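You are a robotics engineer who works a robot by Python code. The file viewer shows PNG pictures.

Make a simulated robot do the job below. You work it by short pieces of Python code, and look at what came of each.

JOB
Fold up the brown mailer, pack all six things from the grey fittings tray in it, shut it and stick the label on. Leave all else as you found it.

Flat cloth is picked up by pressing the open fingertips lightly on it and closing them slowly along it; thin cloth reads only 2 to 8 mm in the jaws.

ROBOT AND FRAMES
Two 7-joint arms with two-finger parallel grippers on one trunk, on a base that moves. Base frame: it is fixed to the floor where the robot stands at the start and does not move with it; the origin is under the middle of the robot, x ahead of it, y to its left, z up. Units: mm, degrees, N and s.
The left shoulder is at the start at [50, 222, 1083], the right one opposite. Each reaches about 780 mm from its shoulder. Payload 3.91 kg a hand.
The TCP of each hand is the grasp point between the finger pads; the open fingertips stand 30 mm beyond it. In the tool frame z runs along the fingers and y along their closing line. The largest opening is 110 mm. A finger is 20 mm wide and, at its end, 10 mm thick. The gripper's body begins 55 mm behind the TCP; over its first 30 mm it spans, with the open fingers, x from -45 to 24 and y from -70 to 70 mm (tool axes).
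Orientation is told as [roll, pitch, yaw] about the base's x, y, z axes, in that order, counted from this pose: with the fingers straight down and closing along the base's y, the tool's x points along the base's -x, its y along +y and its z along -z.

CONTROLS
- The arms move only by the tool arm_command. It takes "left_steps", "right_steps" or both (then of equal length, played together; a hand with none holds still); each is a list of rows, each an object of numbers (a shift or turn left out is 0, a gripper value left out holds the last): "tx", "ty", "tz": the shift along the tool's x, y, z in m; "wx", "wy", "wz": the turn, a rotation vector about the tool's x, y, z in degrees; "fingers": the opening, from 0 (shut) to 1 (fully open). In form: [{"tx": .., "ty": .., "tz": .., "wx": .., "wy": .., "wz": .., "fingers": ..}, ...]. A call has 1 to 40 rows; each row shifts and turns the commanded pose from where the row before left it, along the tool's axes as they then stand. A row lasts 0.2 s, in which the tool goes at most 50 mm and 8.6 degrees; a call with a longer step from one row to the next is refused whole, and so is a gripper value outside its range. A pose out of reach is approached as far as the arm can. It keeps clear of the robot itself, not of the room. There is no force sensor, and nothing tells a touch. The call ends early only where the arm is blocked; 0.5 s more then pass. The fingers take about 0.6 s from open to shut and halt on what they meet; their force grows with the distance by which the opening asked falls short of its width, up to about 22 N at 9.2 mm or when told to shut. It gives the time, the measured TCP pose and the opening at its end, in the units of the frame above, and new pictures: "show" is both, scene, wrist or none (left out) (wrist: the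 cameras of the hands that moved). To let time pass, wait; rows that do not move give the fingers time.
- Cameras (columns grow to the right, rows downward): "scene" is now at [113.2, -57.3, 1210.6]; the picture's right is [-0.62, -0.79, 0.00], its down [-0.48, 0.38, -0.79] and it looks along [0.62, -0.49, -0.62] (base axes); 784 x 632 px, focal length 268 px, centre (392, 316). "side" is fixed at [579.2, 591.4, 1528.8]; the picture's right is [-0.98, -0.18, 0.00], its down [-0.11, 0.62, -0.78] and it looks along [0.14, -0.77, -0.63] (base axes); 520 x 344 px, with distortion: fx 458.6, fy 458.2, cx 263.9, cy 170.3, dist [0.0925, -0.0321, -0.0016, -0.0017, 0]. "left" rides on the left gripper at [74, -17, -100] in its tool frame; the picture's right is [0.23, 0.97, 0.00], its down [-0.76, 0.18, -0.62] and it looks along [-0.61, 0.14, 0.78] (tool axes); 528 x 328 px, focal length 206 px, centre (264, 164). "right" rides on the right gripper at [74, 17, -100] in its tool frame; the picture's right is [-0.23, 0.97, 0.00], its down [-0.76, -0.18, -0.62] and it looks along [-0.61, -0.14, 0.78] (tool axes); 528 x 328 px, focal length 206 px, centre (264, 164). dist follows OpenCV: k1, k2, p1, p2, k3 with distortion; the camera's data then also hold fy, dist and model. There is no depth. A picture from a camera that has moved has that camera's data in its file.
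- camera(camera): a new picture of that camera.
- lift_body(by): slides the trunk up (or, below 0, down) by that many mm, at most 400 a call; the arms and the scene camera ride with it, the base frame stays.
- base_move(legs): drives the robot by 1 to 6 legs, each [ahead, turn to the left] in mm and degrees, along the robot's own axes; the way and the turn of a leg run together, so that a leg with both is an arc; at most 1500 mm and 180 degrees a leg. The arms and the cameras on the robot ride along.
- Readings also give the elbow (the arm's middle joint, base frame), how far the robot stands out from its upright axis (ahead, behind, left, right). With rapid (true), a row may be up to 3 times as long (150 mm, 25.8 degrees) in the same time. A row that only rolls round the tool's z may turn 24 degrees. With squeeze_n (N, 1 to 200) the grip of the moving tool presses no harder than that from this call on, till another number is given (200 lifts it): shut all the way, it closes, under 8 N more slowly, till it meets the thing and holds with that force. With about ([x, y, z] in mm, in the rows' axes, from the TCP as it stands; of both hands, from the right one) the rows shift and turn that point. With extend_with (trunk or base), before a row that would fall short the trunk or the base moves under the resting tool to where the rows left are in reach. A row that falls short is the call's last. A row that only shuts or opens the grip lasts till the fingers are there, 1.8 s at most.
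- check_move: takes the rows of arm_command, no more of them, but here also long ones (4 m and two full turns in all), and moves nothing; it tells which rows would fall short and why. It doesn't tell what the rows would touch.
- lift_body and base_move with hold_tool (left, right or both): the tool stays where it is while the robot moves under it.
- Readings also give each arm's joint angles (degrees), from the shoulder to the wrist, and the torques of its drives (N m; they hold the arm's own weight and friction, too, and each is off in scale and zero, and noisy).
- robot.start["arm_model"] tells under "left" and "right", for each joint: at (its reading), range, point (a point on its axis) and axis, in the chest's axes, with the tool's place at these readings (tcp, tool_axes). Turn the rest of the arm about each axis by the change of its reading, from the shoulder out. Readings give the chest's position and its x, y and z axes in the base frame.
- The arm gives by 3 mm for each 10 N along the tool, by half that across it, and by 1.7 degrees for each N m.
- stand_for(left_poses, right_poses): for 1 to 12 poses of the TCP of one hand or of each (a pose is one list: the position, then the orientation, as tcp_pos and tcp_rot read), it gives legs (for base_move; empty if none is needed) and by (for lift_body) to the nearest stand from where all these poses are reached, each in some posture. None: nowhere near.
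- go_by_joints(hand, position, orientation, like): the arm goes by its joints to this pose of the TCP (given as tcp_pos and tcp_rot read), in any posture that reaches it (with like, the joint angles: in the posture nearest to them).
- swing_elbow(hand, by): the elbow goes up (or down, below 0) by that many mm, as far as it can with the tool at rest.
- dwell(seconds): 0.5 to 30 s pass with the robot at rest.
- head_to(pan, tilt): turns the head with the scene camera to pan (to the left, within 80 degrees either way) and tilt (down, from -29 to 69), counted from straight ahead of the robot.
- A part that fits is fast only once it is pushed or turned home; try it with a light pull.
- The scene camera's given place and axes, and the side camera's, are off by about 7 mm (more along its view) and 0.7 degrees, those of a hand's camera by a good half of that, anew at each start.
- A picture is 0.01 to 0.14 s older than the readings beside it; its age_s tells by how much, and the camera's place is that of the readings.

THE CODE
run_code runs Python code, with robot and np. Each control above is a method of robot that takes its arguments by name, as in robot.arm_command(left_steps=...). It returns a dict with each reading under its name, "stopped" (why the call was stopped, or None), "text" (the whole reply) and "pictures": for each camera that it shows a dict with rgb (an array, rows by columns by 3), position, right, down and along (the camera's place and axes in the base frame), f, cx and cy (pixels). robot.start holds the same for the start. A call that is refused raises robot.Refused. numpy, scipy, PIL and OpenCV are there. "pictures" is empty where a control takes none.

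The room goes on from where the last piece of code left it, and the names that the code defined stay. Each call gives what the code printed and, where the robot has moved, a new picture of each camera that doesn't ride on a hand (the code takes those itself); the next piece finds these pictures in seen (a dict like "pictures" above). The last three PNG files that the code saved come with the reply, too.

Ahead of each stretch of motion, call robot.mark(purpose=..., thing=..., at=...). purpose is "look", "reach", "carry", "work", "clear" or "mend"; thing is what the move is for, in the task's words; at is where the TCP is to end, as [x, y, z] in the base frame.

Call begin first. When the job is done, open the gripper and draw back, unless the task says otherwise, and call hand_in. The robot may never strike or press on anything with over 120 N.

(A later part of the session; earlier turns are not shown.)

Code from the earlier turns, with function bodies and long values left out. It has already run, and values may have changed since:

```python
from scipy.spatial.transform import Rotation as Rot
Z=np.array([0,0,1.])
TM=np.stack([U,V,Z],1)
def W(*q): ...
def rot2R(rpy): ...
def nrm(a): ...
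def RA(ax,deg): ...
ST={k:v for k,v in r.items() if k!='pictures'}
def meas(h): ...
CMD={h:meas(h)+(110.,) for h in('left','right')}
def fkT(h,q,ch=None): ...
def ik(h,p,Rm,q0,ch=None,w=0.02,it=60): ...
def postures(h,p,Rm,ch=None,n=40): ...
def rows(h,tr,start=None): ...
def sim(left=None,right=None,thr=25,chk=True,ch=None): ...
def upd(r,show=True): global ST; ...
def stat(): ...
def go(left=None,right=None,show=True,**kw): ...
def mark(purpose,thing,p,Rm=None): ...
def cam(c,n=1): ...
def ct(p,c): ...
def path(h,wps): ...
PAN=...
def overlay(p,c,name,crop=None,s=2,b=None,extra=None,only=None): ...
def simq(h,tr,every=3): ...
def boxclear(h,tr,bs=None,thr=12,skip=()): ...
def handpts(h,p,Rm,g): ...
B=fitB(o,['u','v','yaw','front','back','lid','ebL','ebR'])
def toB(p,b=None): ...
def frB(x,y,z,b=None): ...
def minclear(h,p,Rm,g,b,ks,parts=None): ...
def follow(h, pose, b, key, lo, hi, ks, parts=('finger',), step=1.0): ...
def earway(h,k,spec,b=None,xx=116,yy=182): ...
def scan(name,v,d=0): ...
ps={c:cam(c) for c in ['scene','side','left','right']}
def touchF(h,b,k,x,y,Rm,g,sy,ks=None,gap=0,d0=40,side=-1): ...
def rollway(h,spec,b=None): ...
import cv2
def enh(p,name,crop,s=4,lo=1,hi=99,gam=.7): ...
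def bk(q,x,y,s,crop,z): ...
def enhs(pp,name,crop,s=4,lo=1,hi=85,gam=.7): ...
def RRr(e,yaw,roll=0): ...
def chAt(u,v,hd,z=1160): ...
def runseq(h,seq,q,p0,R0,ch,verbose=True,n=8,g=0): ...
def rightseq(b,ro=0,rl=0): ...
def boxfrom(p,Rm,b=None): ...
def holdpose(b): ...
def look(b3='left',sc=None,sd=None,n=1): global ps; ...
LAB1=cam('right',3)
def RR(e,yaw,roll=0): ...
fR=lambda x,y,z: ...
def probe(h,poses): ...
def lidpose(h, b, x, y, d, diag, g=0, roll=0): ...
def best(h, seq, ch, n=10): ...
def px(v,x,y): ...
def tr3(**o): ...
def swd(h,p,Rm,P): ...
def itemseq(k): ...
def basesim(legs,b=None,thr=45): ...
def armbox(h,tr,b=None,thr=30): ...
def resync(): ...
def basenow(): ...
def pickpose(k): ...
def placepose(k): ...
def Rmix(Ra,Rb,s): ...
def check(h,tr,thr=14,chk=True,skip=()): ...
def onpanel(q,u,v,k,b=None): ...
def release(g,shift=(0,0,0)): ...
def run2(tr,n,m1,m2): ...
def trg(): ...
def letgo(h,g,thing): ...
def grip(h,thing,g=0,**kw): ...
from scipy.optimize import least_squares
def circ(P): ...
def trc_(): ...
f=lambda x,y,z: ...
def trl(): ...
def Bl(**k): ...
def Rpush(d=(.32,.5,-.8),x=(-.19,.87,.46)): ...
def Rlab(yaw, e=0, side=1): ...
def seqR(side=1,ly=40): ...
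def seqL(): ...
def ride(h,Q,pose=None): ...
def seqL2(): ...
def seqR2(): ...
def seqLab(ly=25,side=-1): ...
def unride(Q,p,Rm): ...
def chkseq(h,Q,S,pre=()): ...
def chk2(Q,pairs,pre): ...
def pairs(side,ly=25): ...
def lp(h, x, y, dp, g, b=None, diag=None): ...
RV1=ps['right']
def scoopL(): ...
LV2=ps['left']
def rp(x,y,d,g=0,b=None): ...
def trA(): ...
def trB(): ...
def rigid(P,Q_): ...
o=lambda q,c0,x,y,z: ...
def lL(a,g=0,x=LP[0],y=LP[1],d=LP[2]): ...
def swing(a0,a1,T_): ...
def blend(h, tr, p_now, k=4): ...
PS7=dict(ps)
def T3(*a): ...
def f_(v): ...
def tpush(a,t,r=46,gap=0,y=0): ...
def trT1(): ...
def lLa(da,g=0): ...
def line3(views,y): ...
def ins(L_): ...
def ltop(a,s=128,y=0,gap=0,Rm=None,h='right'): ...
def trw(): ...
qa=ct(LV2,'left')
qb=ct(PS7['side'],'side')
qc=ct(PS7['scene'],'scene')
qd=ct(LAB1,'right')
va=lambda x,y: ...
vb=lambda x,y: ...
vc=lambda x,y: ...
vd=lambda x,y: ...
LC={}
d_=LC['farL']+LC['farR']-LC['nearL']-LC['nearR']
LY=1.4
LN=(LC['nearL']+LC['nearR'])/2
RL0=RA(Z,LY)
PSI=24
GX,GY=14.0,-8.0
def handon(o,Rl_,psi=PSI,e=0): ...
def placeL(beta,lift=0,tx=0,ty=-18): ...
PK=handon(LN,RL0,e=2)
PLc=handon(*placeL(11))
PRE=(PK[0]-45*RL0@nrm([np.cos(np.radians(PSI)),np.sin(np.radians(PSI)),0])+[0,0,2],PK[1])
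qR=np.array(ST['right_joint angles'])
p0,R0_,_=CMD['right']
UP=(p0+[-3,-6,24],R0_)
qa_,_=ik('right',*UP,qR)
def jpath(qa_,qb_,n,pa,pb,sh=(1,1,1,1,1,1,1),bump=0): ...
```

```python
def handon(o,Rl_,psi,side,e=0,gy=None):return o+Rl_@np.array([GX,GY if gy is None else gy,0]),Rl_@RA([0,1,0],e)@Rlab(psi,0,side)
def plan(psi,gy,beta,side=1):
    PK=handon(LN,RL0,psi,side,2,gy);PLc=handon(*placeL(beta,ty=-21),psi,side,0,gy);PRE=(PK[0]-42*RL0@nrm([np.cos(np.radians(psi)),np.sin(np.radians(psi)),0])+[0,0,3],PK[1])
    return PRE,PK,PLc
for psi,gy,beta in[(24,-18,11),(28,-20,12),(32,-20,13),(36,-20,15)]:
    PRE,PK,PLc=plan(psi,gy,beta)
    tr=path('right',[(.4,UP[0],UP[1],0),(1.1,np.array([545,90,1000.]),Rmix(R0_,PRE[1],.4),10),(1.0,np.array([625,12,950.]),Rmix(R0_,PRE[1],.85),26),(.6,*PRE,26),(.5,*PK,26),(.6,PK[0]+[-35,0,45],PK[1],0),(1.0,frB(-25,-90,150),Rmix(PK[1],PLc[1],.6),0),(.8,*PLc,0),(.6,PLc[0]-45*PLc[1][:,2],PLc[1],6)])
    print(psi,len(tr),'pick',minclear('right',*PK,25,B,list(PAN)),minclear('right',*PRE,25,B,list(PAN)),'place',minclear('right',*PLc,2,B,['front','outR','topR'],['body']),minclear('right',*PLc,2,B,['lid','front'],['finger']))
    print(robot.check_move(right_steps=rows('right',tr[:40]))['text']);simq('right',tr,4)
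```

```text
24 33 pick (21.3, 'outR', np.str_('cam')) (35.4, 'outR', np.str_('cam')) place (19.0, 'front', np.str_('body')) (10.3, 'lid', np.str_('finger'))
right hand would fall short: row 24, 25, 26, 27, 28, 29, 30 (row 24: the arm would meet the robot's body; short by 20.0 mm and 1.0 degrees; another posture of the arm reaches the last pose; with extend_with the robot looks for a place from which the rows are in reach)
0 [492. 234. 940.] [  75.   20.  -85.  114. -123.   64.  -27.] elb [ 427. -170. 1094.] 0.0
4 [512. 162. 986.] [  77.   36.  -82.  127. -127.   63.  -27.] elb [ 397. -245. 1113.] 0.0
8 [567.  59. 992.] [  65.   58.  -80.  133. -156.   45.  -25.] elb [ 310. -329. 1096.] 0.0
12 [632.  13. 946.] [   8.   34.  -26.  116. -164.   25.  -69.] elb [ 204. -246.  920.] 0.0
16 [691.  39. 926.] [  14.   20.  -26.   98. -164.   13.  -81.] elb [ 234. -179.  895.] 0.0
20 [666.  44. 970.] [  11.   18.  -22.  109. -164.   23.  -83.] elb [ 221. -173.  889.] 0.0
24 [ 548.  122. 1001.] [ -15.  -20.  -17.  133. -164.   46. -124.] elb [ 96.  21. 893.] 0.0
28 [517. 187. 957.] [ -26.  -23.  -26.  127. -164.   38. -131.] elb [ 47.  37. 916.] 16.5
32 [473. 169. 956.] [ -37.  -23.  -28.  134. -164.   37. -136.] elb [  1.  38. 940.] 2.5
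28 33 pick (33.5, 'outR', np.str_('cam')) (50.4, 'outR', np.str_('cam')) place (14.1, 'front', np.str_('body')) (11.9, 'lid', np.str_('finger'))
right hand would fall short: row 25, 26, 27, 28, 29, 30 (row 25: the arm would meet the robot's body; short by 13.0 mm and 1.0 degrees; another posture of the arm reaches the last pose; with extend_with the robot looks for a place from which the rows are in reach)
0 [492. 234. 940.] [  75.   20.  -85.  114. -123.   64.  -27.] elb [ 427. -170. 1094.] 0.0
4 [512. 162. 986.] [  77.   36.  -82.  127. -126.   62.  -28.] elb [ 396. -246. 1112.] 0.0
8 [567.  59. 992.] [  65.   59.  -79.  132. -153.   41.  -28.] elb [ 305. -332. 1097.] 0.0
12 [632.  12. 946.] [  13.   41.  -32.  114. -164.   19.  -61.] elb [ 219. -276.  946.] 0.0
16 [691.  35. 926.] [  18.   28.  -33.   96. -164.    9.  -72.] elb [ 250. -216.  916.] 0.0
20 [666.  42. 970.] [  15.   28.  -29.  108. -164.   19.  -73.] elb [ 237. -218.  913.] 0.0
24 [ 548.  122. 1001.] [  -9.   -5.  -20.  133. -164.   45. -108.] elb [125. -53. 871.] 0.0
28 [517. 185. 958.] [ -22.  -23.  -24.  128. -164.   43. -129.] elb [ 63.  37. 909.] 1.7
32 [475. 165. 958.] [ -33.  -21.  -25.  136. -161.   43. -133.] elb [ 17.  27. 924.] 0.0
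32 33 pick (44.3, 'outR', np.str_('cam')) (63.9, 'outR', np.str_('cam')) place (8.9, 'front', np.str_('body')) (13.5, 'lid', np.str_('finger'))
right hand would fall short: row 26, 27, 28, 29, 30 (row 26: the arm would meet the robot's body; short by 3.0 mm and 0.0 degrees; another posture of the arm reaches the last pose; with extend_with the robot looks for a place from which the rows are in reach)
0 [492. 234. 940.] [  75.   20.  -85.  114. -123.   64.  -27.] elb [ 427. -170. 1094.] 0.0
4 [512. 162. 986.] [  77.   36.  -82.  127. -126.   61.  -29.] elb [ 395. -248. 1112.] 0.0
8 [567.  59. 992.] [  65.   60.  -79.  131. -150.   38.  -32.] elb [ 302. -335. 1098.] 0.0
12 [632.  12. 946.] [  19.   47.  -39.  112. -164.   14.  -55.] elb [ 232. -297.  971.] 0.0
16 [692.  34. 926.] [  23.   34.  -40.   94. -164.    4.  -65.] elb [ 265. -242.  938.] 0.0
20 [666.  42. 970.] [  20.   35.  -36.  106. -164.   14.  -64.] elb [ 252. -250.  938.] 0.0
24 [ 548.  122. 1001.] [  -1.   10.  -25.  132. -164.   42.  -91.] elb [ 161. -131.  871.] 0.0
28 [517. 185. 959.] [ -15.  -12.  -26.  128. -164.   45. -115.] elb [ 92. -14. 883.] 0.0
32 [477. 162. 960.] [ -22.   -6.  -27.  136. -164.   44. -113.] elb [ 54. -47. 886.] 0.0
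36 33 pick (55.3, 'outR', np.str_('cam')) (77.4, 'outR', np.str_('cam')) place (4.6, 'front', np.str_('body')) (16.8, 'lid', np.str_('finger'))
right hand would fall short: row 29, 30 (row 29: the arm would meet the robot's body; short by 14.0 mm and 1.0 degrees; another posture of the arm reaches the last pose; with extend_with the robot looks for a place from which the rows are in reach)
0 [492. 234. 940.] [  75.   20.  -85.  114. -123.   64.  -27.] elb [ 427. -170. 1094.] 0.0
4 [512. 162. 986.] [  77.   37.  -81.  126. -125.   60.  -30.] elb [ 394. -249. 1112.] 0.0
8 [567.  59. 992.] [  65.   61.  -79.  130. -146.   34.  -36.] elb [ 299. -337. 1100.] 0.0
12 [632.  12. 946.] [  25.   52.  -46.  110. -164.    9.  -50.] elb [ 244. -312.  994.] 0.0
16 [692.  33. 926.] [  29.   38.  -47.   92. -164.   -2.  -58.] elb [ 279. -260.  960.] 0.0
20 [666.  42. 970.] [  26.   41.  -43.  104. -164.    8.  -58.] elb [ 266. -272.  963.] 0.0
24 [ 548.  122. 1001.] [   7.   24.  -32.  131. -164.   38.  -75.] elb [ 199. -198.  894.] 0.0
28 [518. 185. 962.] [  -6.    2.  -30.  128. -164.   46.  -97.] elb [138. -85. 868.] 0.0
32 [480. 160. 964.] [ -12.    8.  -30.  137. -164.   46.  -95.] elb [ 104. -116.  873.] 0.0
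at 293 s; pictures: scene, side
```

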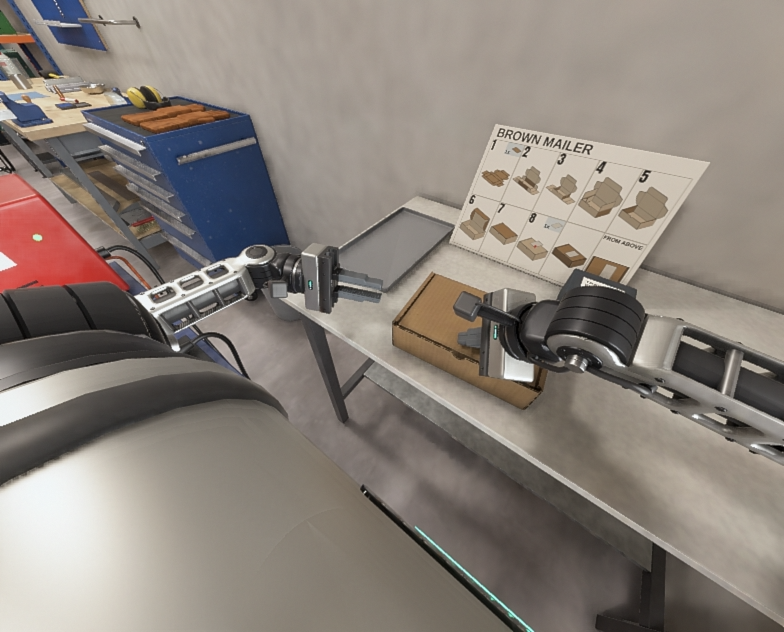

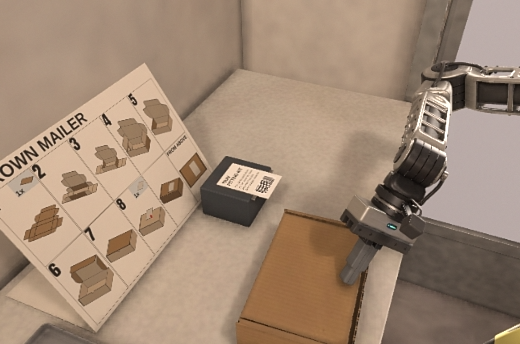

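```python
PRE,PK,PLc=plan(26,-14,11,-1)
from scipy.interpolate import CubicSpline
def jpath3(qa_,qm_,qb_,n,pa,pb,sm=.5):
    cs=CubicSpline([0,sm,1],np.array([qa_,qm_,qb_]),bc_type='natural');out=[];qs=[];ea=pa[0]-fkT('right',qa_)[0];eb=pb[0]-fkT('right',qb_)[0]
    S=np.linspace(0,1,201);Q_=cs(S);F=[fkT('right',a)[:2] for a in Q_]
    c=np.r_[0,np.cumsum([max(np.linalg.norm((F[i+1][0]-30*F[i+1][1][:,2])-(F[i][0]-30*F[i][1][:,2]))/45,np.degrees(Rot.from_matrix(F[i][1].T@F[i+1][1]).magnitude())/8.0) for i in range(200)])]
    n=int(np.ceil(c[-1]+1.2));w=np.r_[.6,np.ones(n-3),.75,.4];tt=np.cumsum(w)/w.sum()*c[-1]
    for s in np.interp(tt,c,S):
        q_=cs(s);pp_,Rr_=fkT('right',q_)[:2];out.append((pp_+ea*(1-s)+eb*s,Rr_,26*min(1,2*s)));qs.append(q_)
    out[-1]=(pb[0],pb[1],26);return out,np.array(qs)
def tail(PK,PLc):
    CM=dict(CMD);CMD['right']=PRE+(26,)
    t=path('right',[(.5,*PK,26),(.6,PK[0]+[-30,0,45],PK[1],0),(1.0,frB(-25,-100,150),Rmix(PK[1],PLc[1],.6),0),(.8,*PLc,0),(.4,PLc[0]-45*PLc[1][:,2],PLc[1],6)]);CMD.update(CM);return t[1::2]
qb_,e=ik('right',*PRE,[60,46,-98,105,-52,-44,33])
for qm_ in([72,52,-90,120,-88,5,2],[78,50,-92,116,-88,5,2],[72,58,-90,122,-88,0,2],[70,55,-88,118,-95,10,-5]):
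    tr,qs=jpath3(qa_,np.array(qm_,float),qb_,24,UP,PRE)
    print(qm_,len(tr),[a[0].round(0).tolist() for a in tr[::3]]);boxclear('right',tr,thr=25)
    full=[UP+(0,)]+tr+tail(PK,PLc);print(len(full),robot.check_move(right_steps=rows('right',full))['text'])
simq('right',full,2)
```

```text
[72, 52, -90, 120, -88, 5, 2] 23 [[489.0, 227.0, 953.0], [486.0, 209.0, 965.0], [495.0, 190.0, 990.0], [517.0, 166.0, 1014.0], [551.0, 138.0, 1026.0], [591.0, 108.0, 1018.0], [631.0, 73.0, 985.0], [660.0, 35.0, 936.0]]
right vs box {('lid', 'finger'): (23.7, 0)}
32 right hand would fall short: row 29, 30, 31, 32 (row 29: the arm would meet the robot's body; short by 26.0 mm and 1.0 degrees; another posture of the arm reaches the last pose; with extend_with the robot looks for a place from which the rows are in reach)
[78, 50, -92, 116, -88, 5, 2] 23 [[492.0, 227.0, 955.0], [504.0, 209.0, 976.0], [525.0, 188.0, 1007.0], [553.0, 162.0, 1035.0], [585.0, 133.0, 1046.0], [618.0, 103.0, 1033.0], [646.0, 69.0, 994.0], [662.0, 34.0, 937.0]]
right vs box {}
32 right hand would fall short: row 29, 30, 31, 32 (row 29: the arm would meet the robot's body; short by 28.0 mm and 1.0 degrees; another posture of the arm reaches the last pose; with extend_with the robot looks for a place from which the rows are in reach)
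[72, 58, -90, 122, -88, 0, 2] 23 [[490.0, 225.0, 954.0], [492.0, 200.0, 969.0], [504.0, 172.0, 997.0], [527.0, 140.0, 1026.0], [559.0, 106.0, 1041.0], [597.0, 75.0, 1032.0], [634.0, 50.0, 994.0], [661.0, 31.0, 938.0]]
right vs box {('lid', 'finger'): (24.2, 0)}
32 right hand would fall short: row 29, 30, 31, 32 (row 29: the arm would meet the robot's body; short by 35.0 mm and 1.0 degrees; another posture of the arm reaches the last pose; with extend_with the robot looks for a place from which the rows are in reach)
[70, 55, -88, 118, -95, 10, -5] 23 [[494.0, 222.0, 953.0], [513.0, 183.0, 960.0], [533.0, 147.0, 979.0], [555.0, 119.0, 997.0], [581.0, 98.0, 1003.0], [610.0, 79.0, 996.0], [639.0, 57.0, 971.0], [661.0, 32.0, 934.0]]
right vs box {('lid', 'finger'): (22.1, 1)}
32 right hand would fall short: row 29, 30, 31, 32 (row 29: the arm would meet the robot's body; short by 37.0 mm and 2.0 degrees; another posture of the arm reaches the last pose; with extend_with the robot looks for a place from which the rows are in reach)
0 [491. 230. 954.] [  77.   21.  -84.  116. -121.   65.  -27.] elb [ 428. -174. 1102.] 0.0
2 [501. 209. 953.] [  72.   29.  -80.  117. -118.   58.  -26.] elb [ 408. -212. 1084.] 0.0
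4 [513. 183. 960.] [  66.   37.  -76.  118. -113.   48.  -23.] elb [ 378. -252. 1068.] 0.0
6 [526. 158. 973.] [  60.   44.  -71.  119. -107.   39.  -20.] elb [ 349. -281. 1058.] 0.0
8 [540. 137. 986.] [  55.   49.  -67.  119. -102.   30.  -15.] elb [ 324. -300. 1052.] 0.0
10 [555. 119. 997.] [ 50.  52. -64. 118. -97.  22. -10.] elb [ 306. -311. 1045.] 0.0
12 [ 572.  105. 1003.] [ 45.  53. -61. 116. -94.  15.  -2.] elb [ 293. -314. 1036.] 0.0
14 [ 591.   92. 1003.] [ 40.  52. -58. 115. -97.   8.  12.] elb [ 285. -312. 1024.] 0.0
16 [610.  79. 996.] [  29.   47.  -47.  112. -109.    9.   30.] elb [ 267. -294.  986.] 0.0
18 [630.  65. 981.] [  19.   37.  -34.  110. -117.   12.   42.] elb [ 243. -259.  941.] 0.0
20 [648.  49. 959.] [  11.   26.  -24.  107. -125.   17.   52.] elb [ 219. -211.  904.] 0.0
22 [661.  32. 934.] [   6.   16.  -16.  104. -131.   19.   58.] elb [ 200. -162.  882.] 0.0
24 [697.  45. 925.] [  12.   11.  -16.   95. -133.   18.   58.] elb [ 229. -136.  883.] 0.0
26 [665.  48. 973.] [   7.    5.  -10.  109. -143.   31.   64.] elb [ 207. -108.  874.] 0.0
28 [ 545.  118. 1002.] [ -12.  -11.  -19.  134. -164.   46.   66.] elb [110. -26. 877.] 0.0
30 [517. 190. 955.] [ -25.  -23.  -25.  126. -164.   39.   50.] elb [ 54.  37. 912.] 8.4
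31 [490. 184. 952.] [ -31.  -23.  -27.  130. -164.   38.   47.] elb [ 25.  38. 926.] 2.4
at 293 s; pictures: scene, side
```

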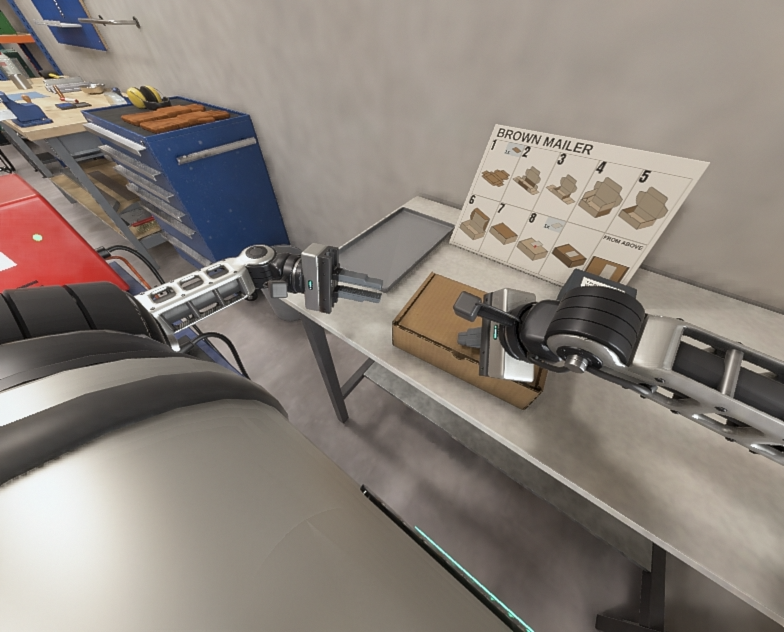

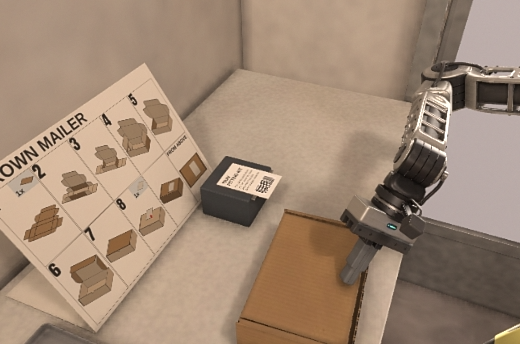

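```python
HI=(PRE[0]+np.array([-22,-8,52.]),RL0@RA([0,1,0],6)@Rlab(26,0,-1))
qb_,e=ik('right',*HI,[62,50,-98,110,-52,-44,33]);print(qb_.round(0),fkT('right',qb_)[2][3].round(0))
def linj(qa_,qb_,n=20):
    return [(*fkT('right',qa_+(qb_-qa_)*s)[:2],26) for s in np.linspace(0,1,n)]
for pm in([505,170,990],[520,130,990],[540,90,985]):
    MID=(np.array(pm,float),Rmix(R0_,HI[1],.06))
    t1=path('right',[(.4,UP[0],UP[1],4),(.8,*MID,26)]);q_=qR
    for a in t1:q_,e=ik('right',a[0],a[1],q_)
    t2=linj(q_,qb_);print(pm,q_.round(0),[a[0].round(0).tolist() for a in t2[::3]]);boxclear('right',t2,thr=45)
    print('  lowest',min((handpts('right',*a)[0][:,2]-handpts('right',*a)[1]).min() for a in t2).round(0))
w,qs=runseq('right',[('pre',*PRE),('lab',*PK),('lift',PK[0]+[-30,0,45],PK[1]),('mid',frB(-25,-100,150),Rmix(PK[1],PLc[1],.6)),('place',*PLc),('out',PLc[0]-45*PLc[1][:,2],PLc[1])],qb_,*HI,None)
print(robot.go_by_joints.__doc__)
```

```text
[ 69.  56. -99. 117. -37. -40.  24.] [ 320. -322. 1096.]
[505, 170, 990] [  76.   35.  -77.  121. -110.   61.  -30.] [[505.0, 170.0, 990.0], [479.0, 192.0, 992.0], [474.0, 203.0, 1009.0], [495.0, 199.0, 1027.0], [536.0, 174.0, 1036.0], [588.0, 125.0, 1026.0], [632.0, 50.0, 994.0]]
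right vs box {}
  lowest 919.0
[520, 130, 990] [  76.   43.  -76.  121. -104.   59.  -38.] [[520.0, 130.0, 990.0], [499.0, 159.0, 996.0], [496.0, 175.0, 1013.0], [515.0, 174.0, 1030.0], [552.0, 153.0, 1036.0], [596.0, 111.0, 1025.0], [633.0, 46.0, 994.0]]
right vs box {}
  lowest 919.0
right slowed 1.06
[540, 90, 985] [ 75.  49. -76. 118. -97.  57. -48.] [[540.0, 90.0, 985.0], [525.0, 125.0, 994.0], [524.0, 145.0, 1011.0], [541.0, 147.0, 1027.0], [571.0, 131.0, 1032.0], [606.0, 95.0, 1021.0], [635.0, 42.0, 993.0]]
right vs box {}
  lowest 919.0
   pre [ 60.  48. -97. 104. -56. -40.  36.] 0.0 elb [ 332. -296. 1057.] ('label', 'finger') 20
   lab [ 61.  42. -96.  94. -55. -37.  37.] 0.0 elb [ 355. -270. 1051.] ('label', 'finger') -3
   lift [ 66.  47. -98. 108. -44. -41.  27.] 0.0 elb [ 346. -292. 1075.] ('label', 'finger') 37
   mid [  66.   40. -102.  135.  -27.  -68.    6.] 0.0 elb [ 369. -262. 1065.] ('table', 'cam') 118
   place [  59.   26. -104.  126.  -30.  -72.    7.] 0.0 elb [ 385. -200. 1021.] ('table', 'cam') 69
   out [  57.   30. -107.  134.  -34.  -77.    5.] 0.0 elb [ 372. -218. 1017.] ('table', 'cam') 79
None
at 293 s; pictures: none, as the robot has not moved
```

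```python
MID=(np.array([502,190,988.]),Rmix(R0_,HI[1],.06))
t1=path('right',[(.4,UP[0],UP[1],4),(.6,*MID,26)]);q_=qR
for a in t1:q_,e=ik('right',a[0],a[1],q_)
boxclear('right',linj(q_,qb_),thr=50)
mark('clear','lid of the mailer',t1);go(None,t1)
look('left',n=2)
```

```text
right vs box {('outR', 'body'): (40.2, 13), ('topR', 'body'): (40.2, 13), ('efR', 'body'): (44.8, 13), ('inR', 'body'): (43.5, 13), ('lid', 'body'): (47.6, 13), ('dR', 'body'): (47.6, 13)}
left tip [469.9 388.3 972.1] off [0.3 0.8 0.7] rot [-0.  -0.   0.2] g 16.4 q [-27.  55.  17. 110. 142. -59.  12.] elb [  91.  603. 1011.] tq [4.41, 8.11, 4.58, 3.65, 0.91, -0.04, 0.02]
right tip [500.3 188.  988.1] off [-1.7 -2.   0.1] rot [0.1 0.1 0.1] g 26.2 q [  76.   32.  -78.  120. -112.   61.  -27.] elb [ 409. -224. 1111.] tq [11.07, -0.8, 5.35, 0.92, -0.15, -0.54, 0.01]
t 295.0 chest [  99.  136. 1169.]
{'scene': (317, 157, 647, 457), 'side': (150, 64, 450, 344)}
at 295 s; pictures: scene, side, a.png, b.png, c.png
```

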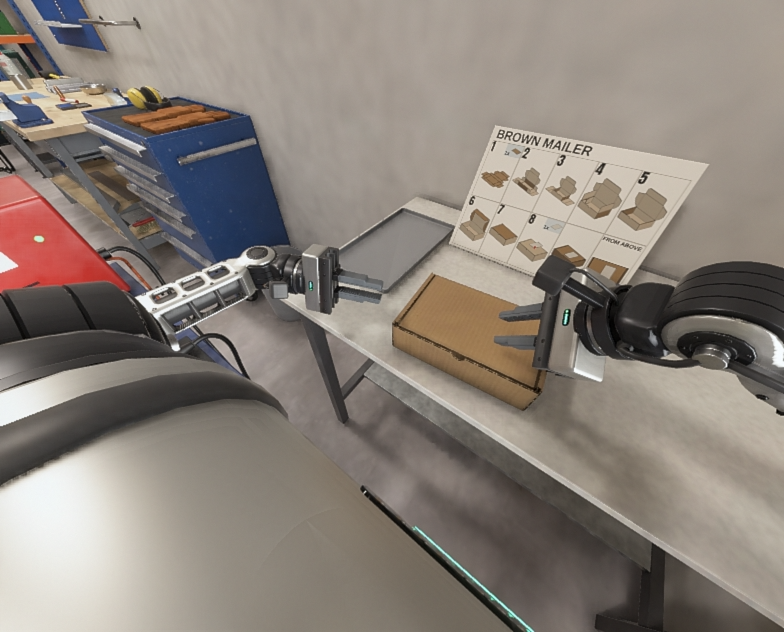

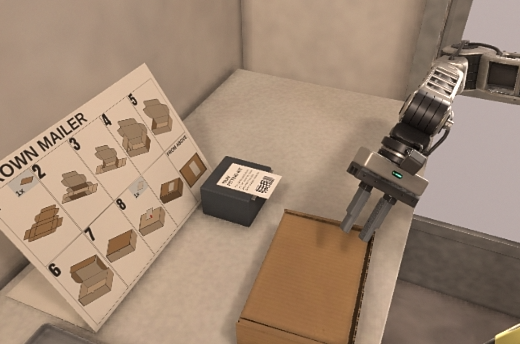

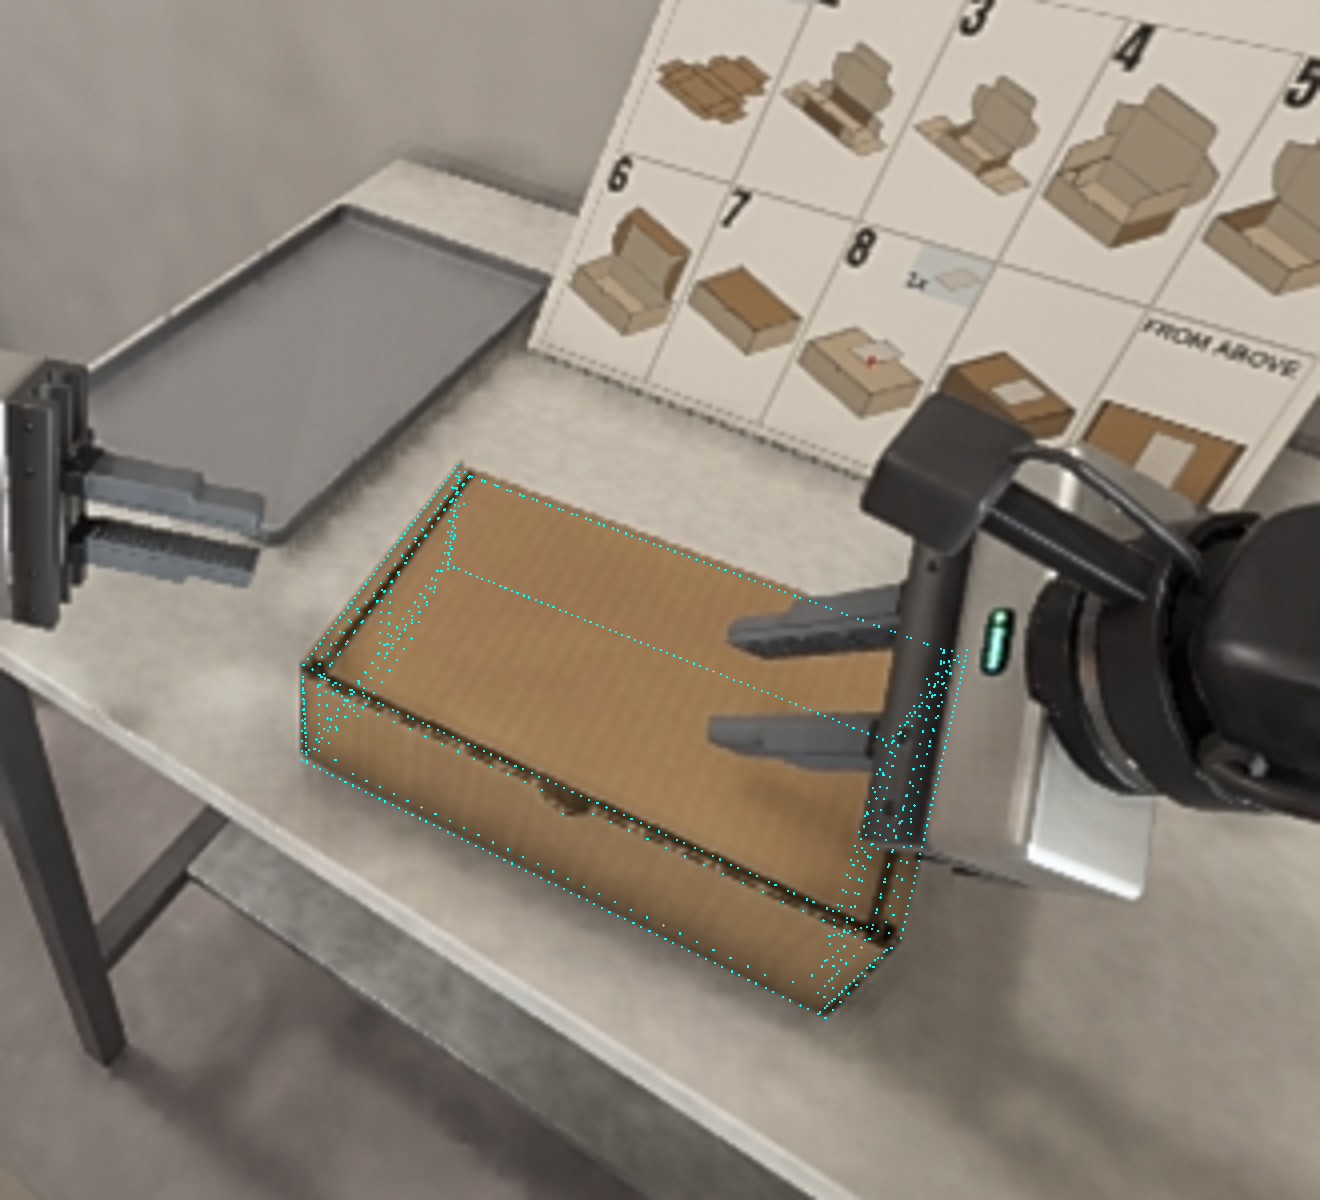

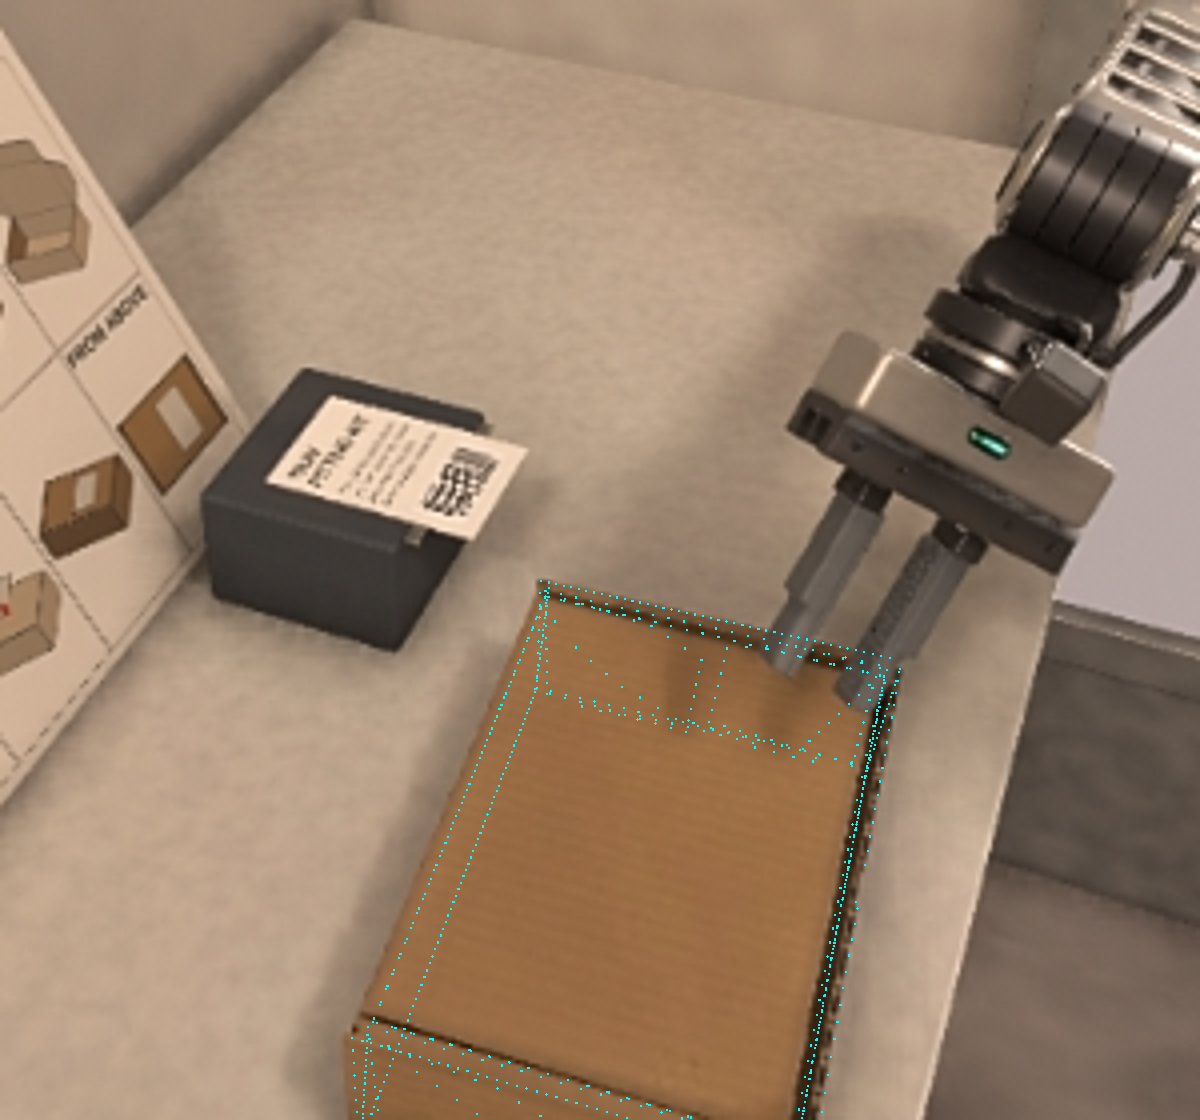

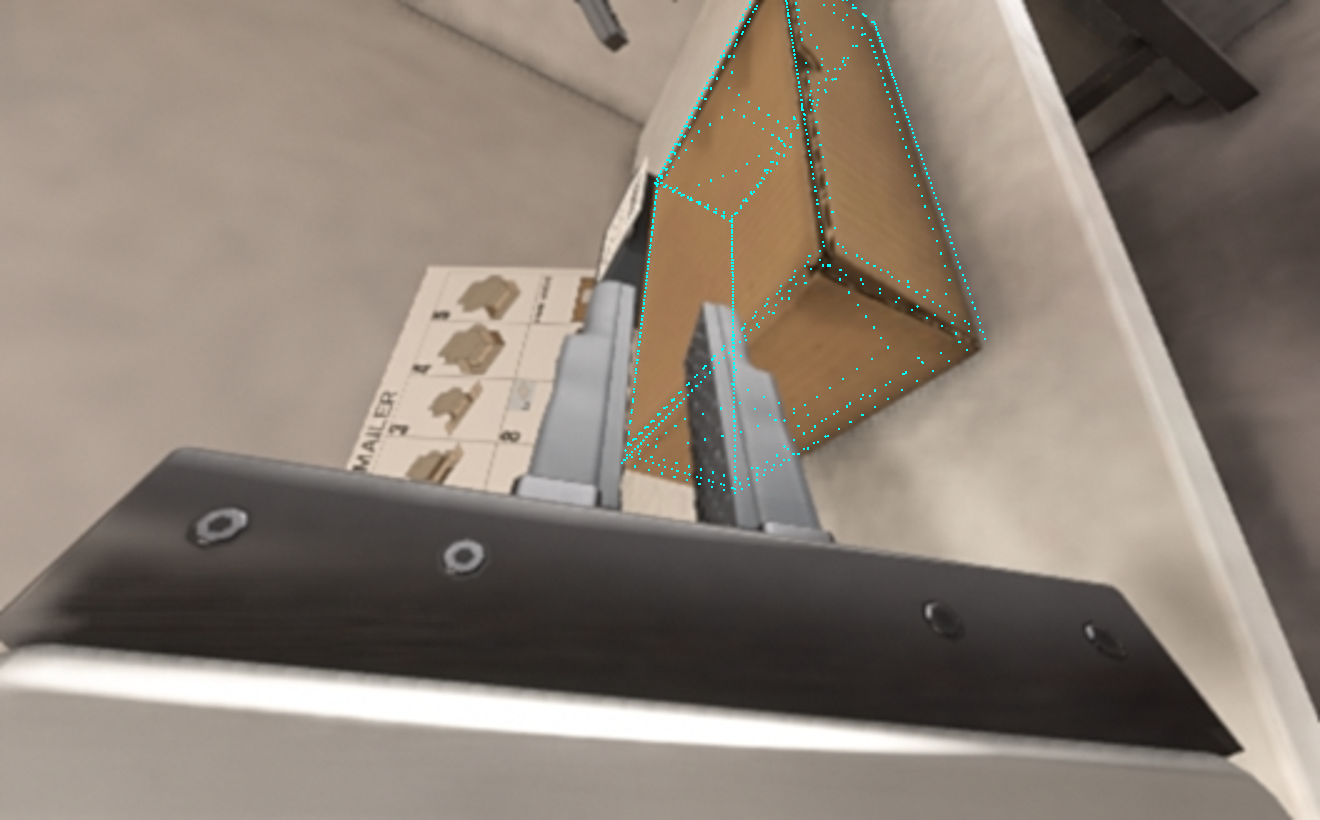

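```python
PSC=dict(ps)
print('R2rot' in globals())
def torot(Rm):
    Rb=TM@Rm;best_=None
    for s in range(12):
        x0=np.random.RandomState(s).uniform(-170,170,3)*[1,.5,1];o_=least_squares(lambda a:(rot2R(a)-Rb).ravel(),x0)
        if o_.cost<1e-12 and abs(((o_.x[1]+180)%360)-180)<=90:return ((o_.x+180)%360-180).tolist()
print(torot(meas('right')[1]),ST['right_tcp_rot'],W(meas('right')[0]-30*meas('right')[1][:,2]),ST['right_tcp_pos'])
print(torot(HI[1]),W(HI[0]-30*HI[1][:,2]),qb_.round(0))
```

```text
True
[32.89999999838989, 25.500000007867243, -69.80000000126958] [32.9, 25.5, -69.8] [ 518.6   52.1 1010.8] [518.6, 52.1, 1010.8]
[-84.60345106351042, -2.626341865298798, 103.97620250400416] [ 599.97 -135.2   982.82] [ 69.  56. -99. 117. -37. -40.  24.]
at 295 s; pictures: none, as the robot has not moved
```

```python
mark('reach','label on the dispenser',*HI)
r=robot.go_by_joints(hand='right',position=[round(float(a),1) for a in W(HI[0]-30*HI[1][:,2])],orientation=[round(a,2) for a in torot(HI[1])],like=[round(float(a),1) for a in qb_])
upd(r,False);CMD['right']=HI+(26,);print(r.get('stopped'));stat()
look('right');LRC=np.array([LC[k] for k in('nearL','nearR','farR','farL')]);overlay(ps['right'],'right','c.png',None,2.5,extra=LRC)
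```

```text
None
left tip [469.6 387.8 971.7] off [0.  0.3 0.3] rot [-0.  -0.   0.2] g 16.4 q [-27.  54.  17. 110. 142. -59.  12.] elb [  91.  605. 1014.] tq [5.01, 7.23, 4.53, 3.66, 0.92, -0.05, 0.06]
right tip [642.4  20.1 979. ] off [ 1.  -0.1 -1. ] rot [-0.  -0.   0.1] g 26.2 q [  69.   56. -101.  116.  -39.  -40.   26.] elb [ 321. -319. 1096.] tq [10.02, 0.79, 5.11, 2.44, -0.43, -0.45, -0.05]
t 297.9 chest [  99.  135. 1169.]
{'scene': (316, 158, 646, 458), 'side': (150, 64, 450, 344)}
at 298 s; pictures: scene, side, a.png, b.png, c.png
```

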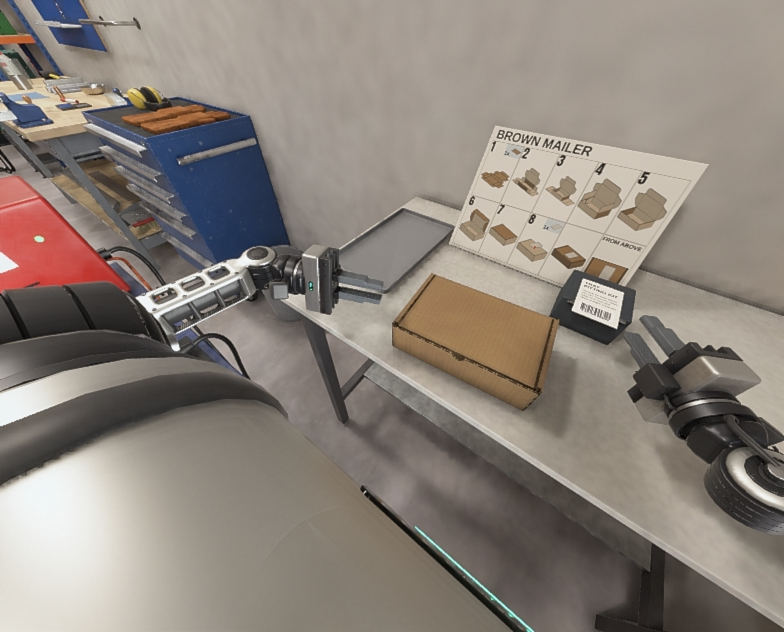

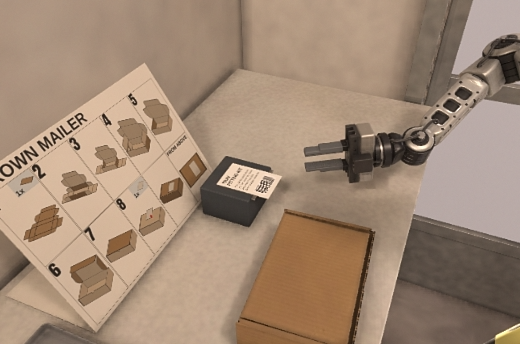

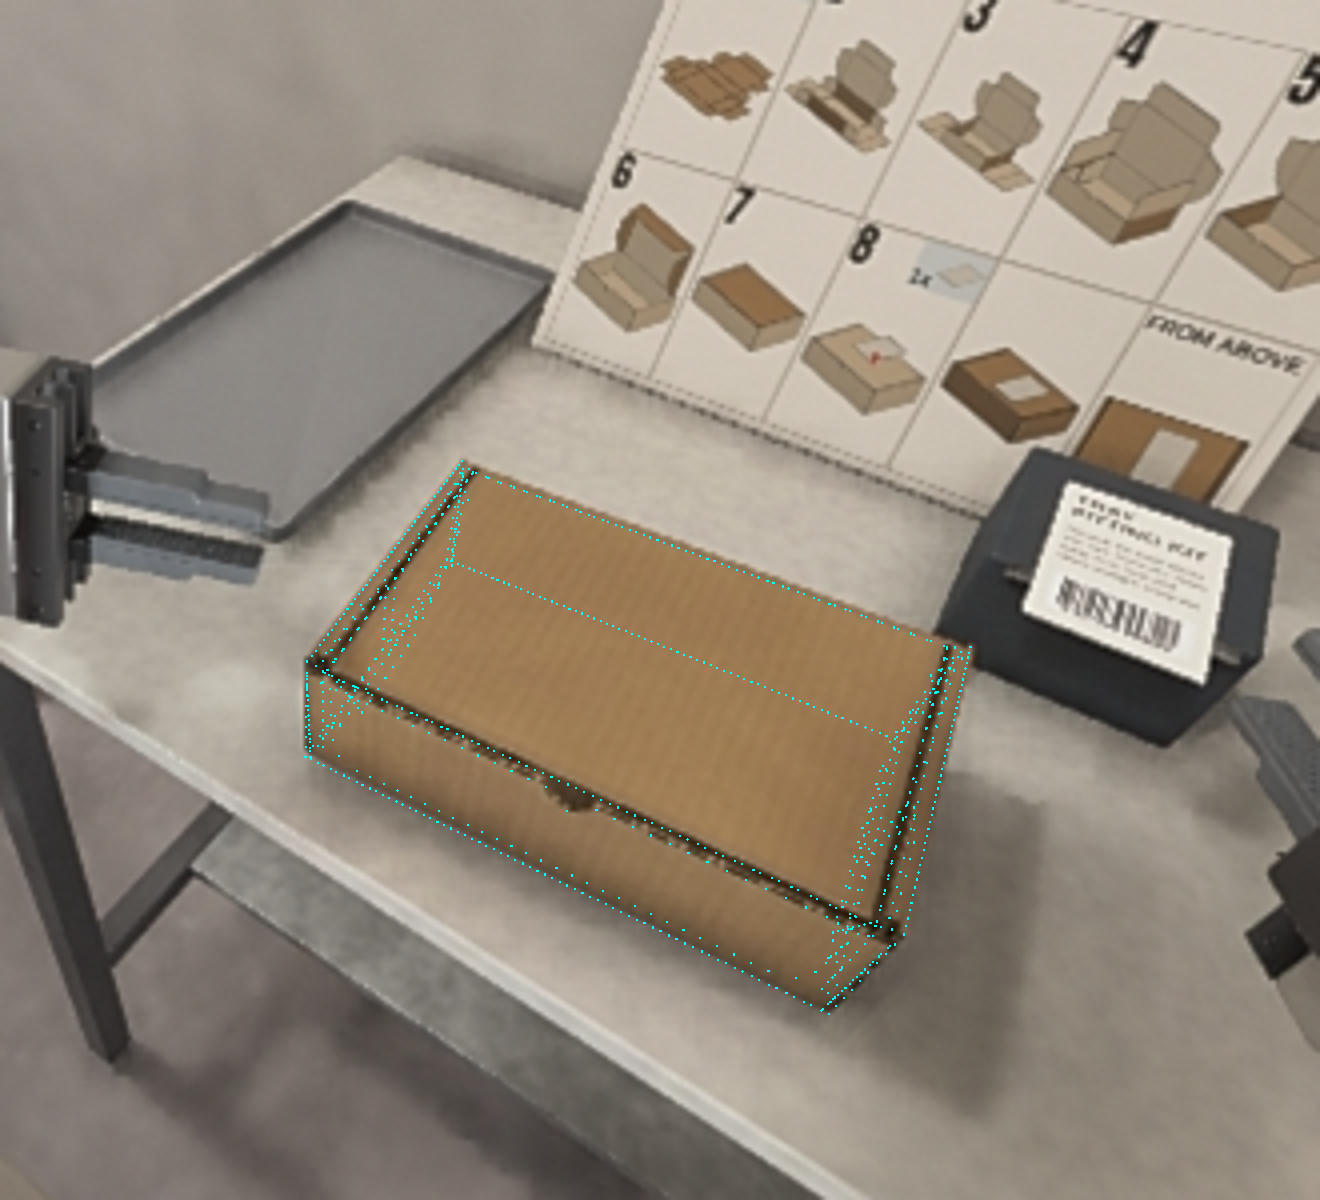

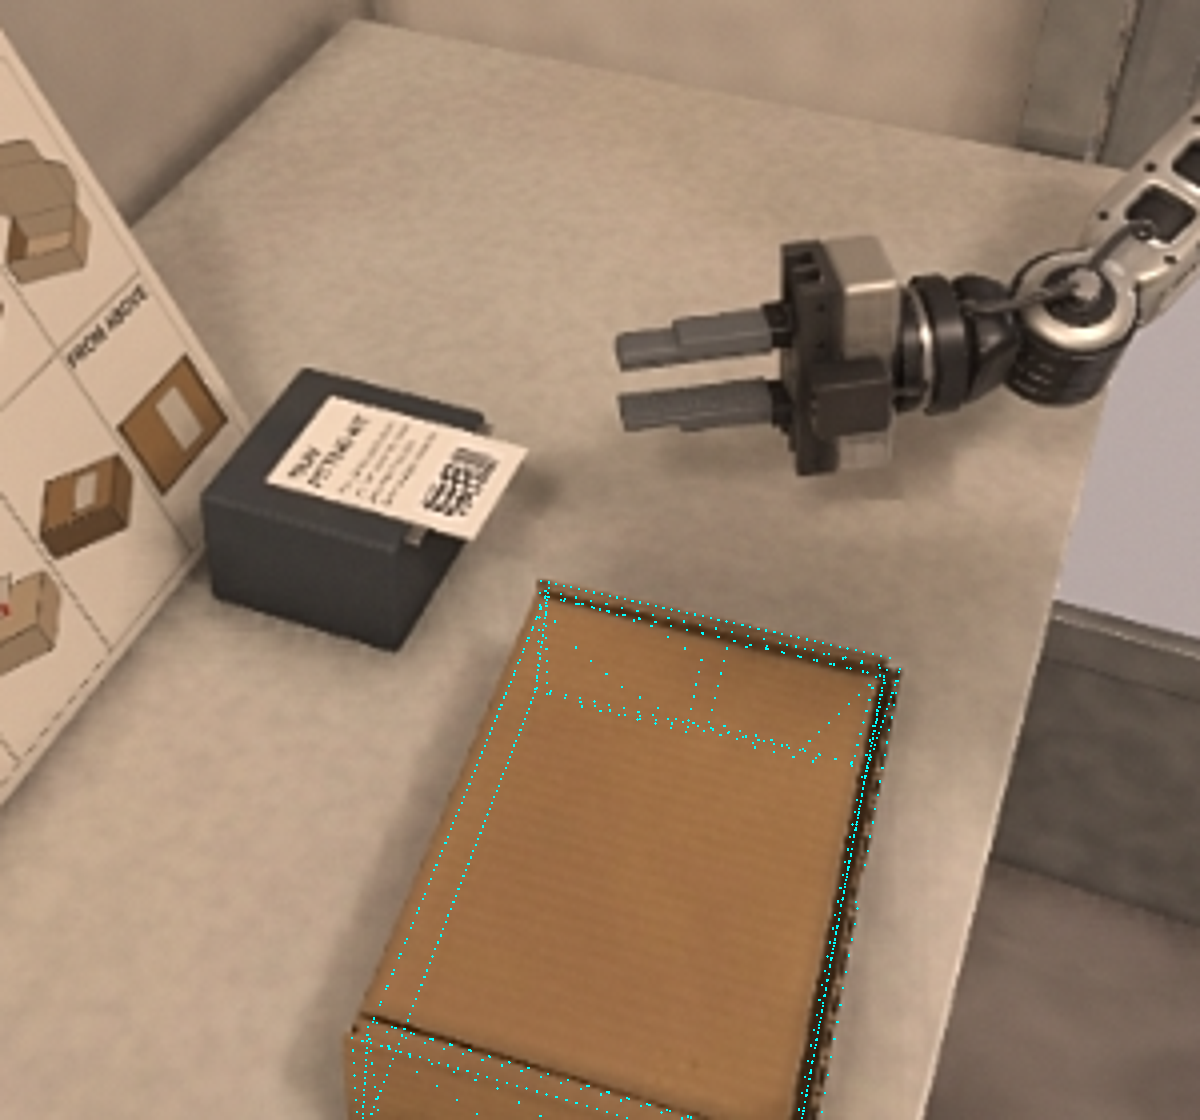

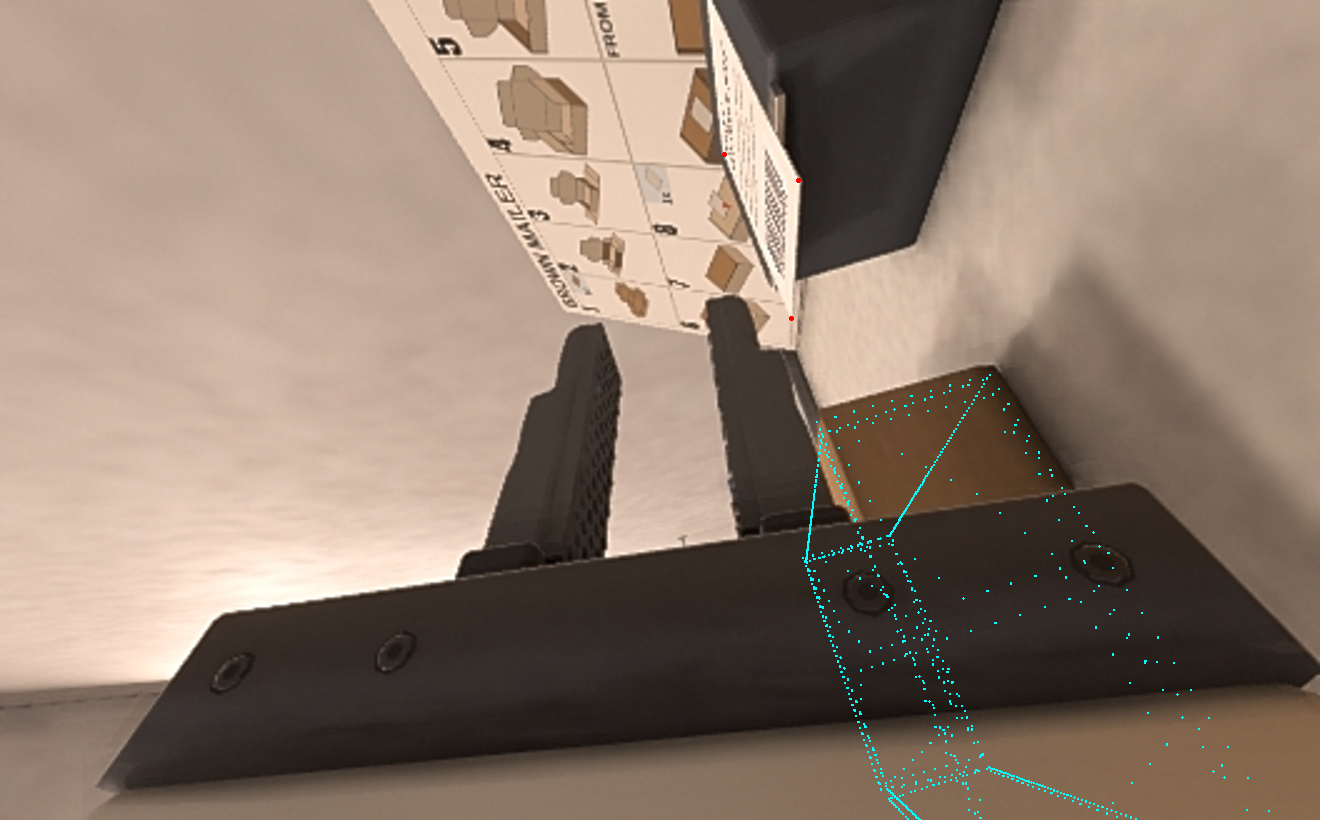

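```python
RH1=ps['right']
PRE,PK,PLc=plan(26,-14,11,-1)
tr=path('right',[(.65,PRE[0]+[2,1,4],Rmix(HI[1],PRE[1],.85),26),(.35,PK[0]-20*PK[1][:,2]+[0,0,.5],PK[1],26),(.45,PK[0]+[0,0,1],PK[1],26)])
CM=dict(CMD);CMD['right']=PK+(0,)
t2=path('right',[(.6,PK[0]+[-28,0,40],PK[1],0),(1.0,frB(-25,-100,150),Rmix(PK[1],PLc[1],.6),0),(.8,*PLc,0),(.4,PLc[0]-45*PLc[1][:,2],PLc[1],6)]);CMD.update(CM)
print([a[0].round(0).tolist() for a in tr]);sim(None,tr,chk=False)
t=robot.check_move(right_steps=rows('right',tr+t2))['text'];print(t)
if 'every row' in t:
    mark('reach','label on the dispenser',tr);go(None,tr)
    look('right');overlay(ps['right'],'right','c.png',(170,20,370,220),5,extra=LRC,only=[]);enh(ps['side'],'b.png',(230,140,370,250),8,gam=.8)
```

```text
[[645.0, 21.0, 969.0], [652.0, 24.0, 952.0], [661.0, 27.0, 937.0], [669.0, 31.0, 930.0], [678.0, 36.0, 927.0], [687.0, 41.0, 926.0], [696.0, 45.0, 926.0], [701.0, 48.0, 926.0]]
n 8 near {('right', 'table', 'body'): (np.float64(8.8), 6), ('right', 'label', 'finger'): (np.float64(8.5), 7), ('right', 'disp', 'finger'): (np.float64(17.0), 7)} hands (np.float64(365.4), 'finger', 'body', 7)
right q [ 62.  41. -98.  94. -55. -38.  39.] elbow [ 357. -268. 1056.] max step 19 1.2
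every row is in reach
left tip [469.7 387.9 971.9] off [0.1 0.5 0.5] rot [-0.  -0.   0.2] g 16.4 q [-28.  55.  18. 110. 142. -58.  13.] elb [  89.  605. 1010.] tq [4.26, 7.56, 4.44, 3.71, 0.9, -0.01, 0.07]
right tip [701.7  47.6 925.4] off [ 1.  -0.  -0.6] rot [-0.2  0.4  0.1] g 26.2 q [ 62.  42. -97.  95. -53. -37.  37.] elb [ 353. -275. 1052.] tq [10.84, 1.46, 5.14, 2.44, -0.47, -0.66, -0.04]
t 300.6 chest [ 100.  136. 1162.]
{'scene': (317, 155, 647, 455), 'side': (150, 64, 450, 344)}
at 301 s; pictures: scene, side, a.png, c.png, b.png
```

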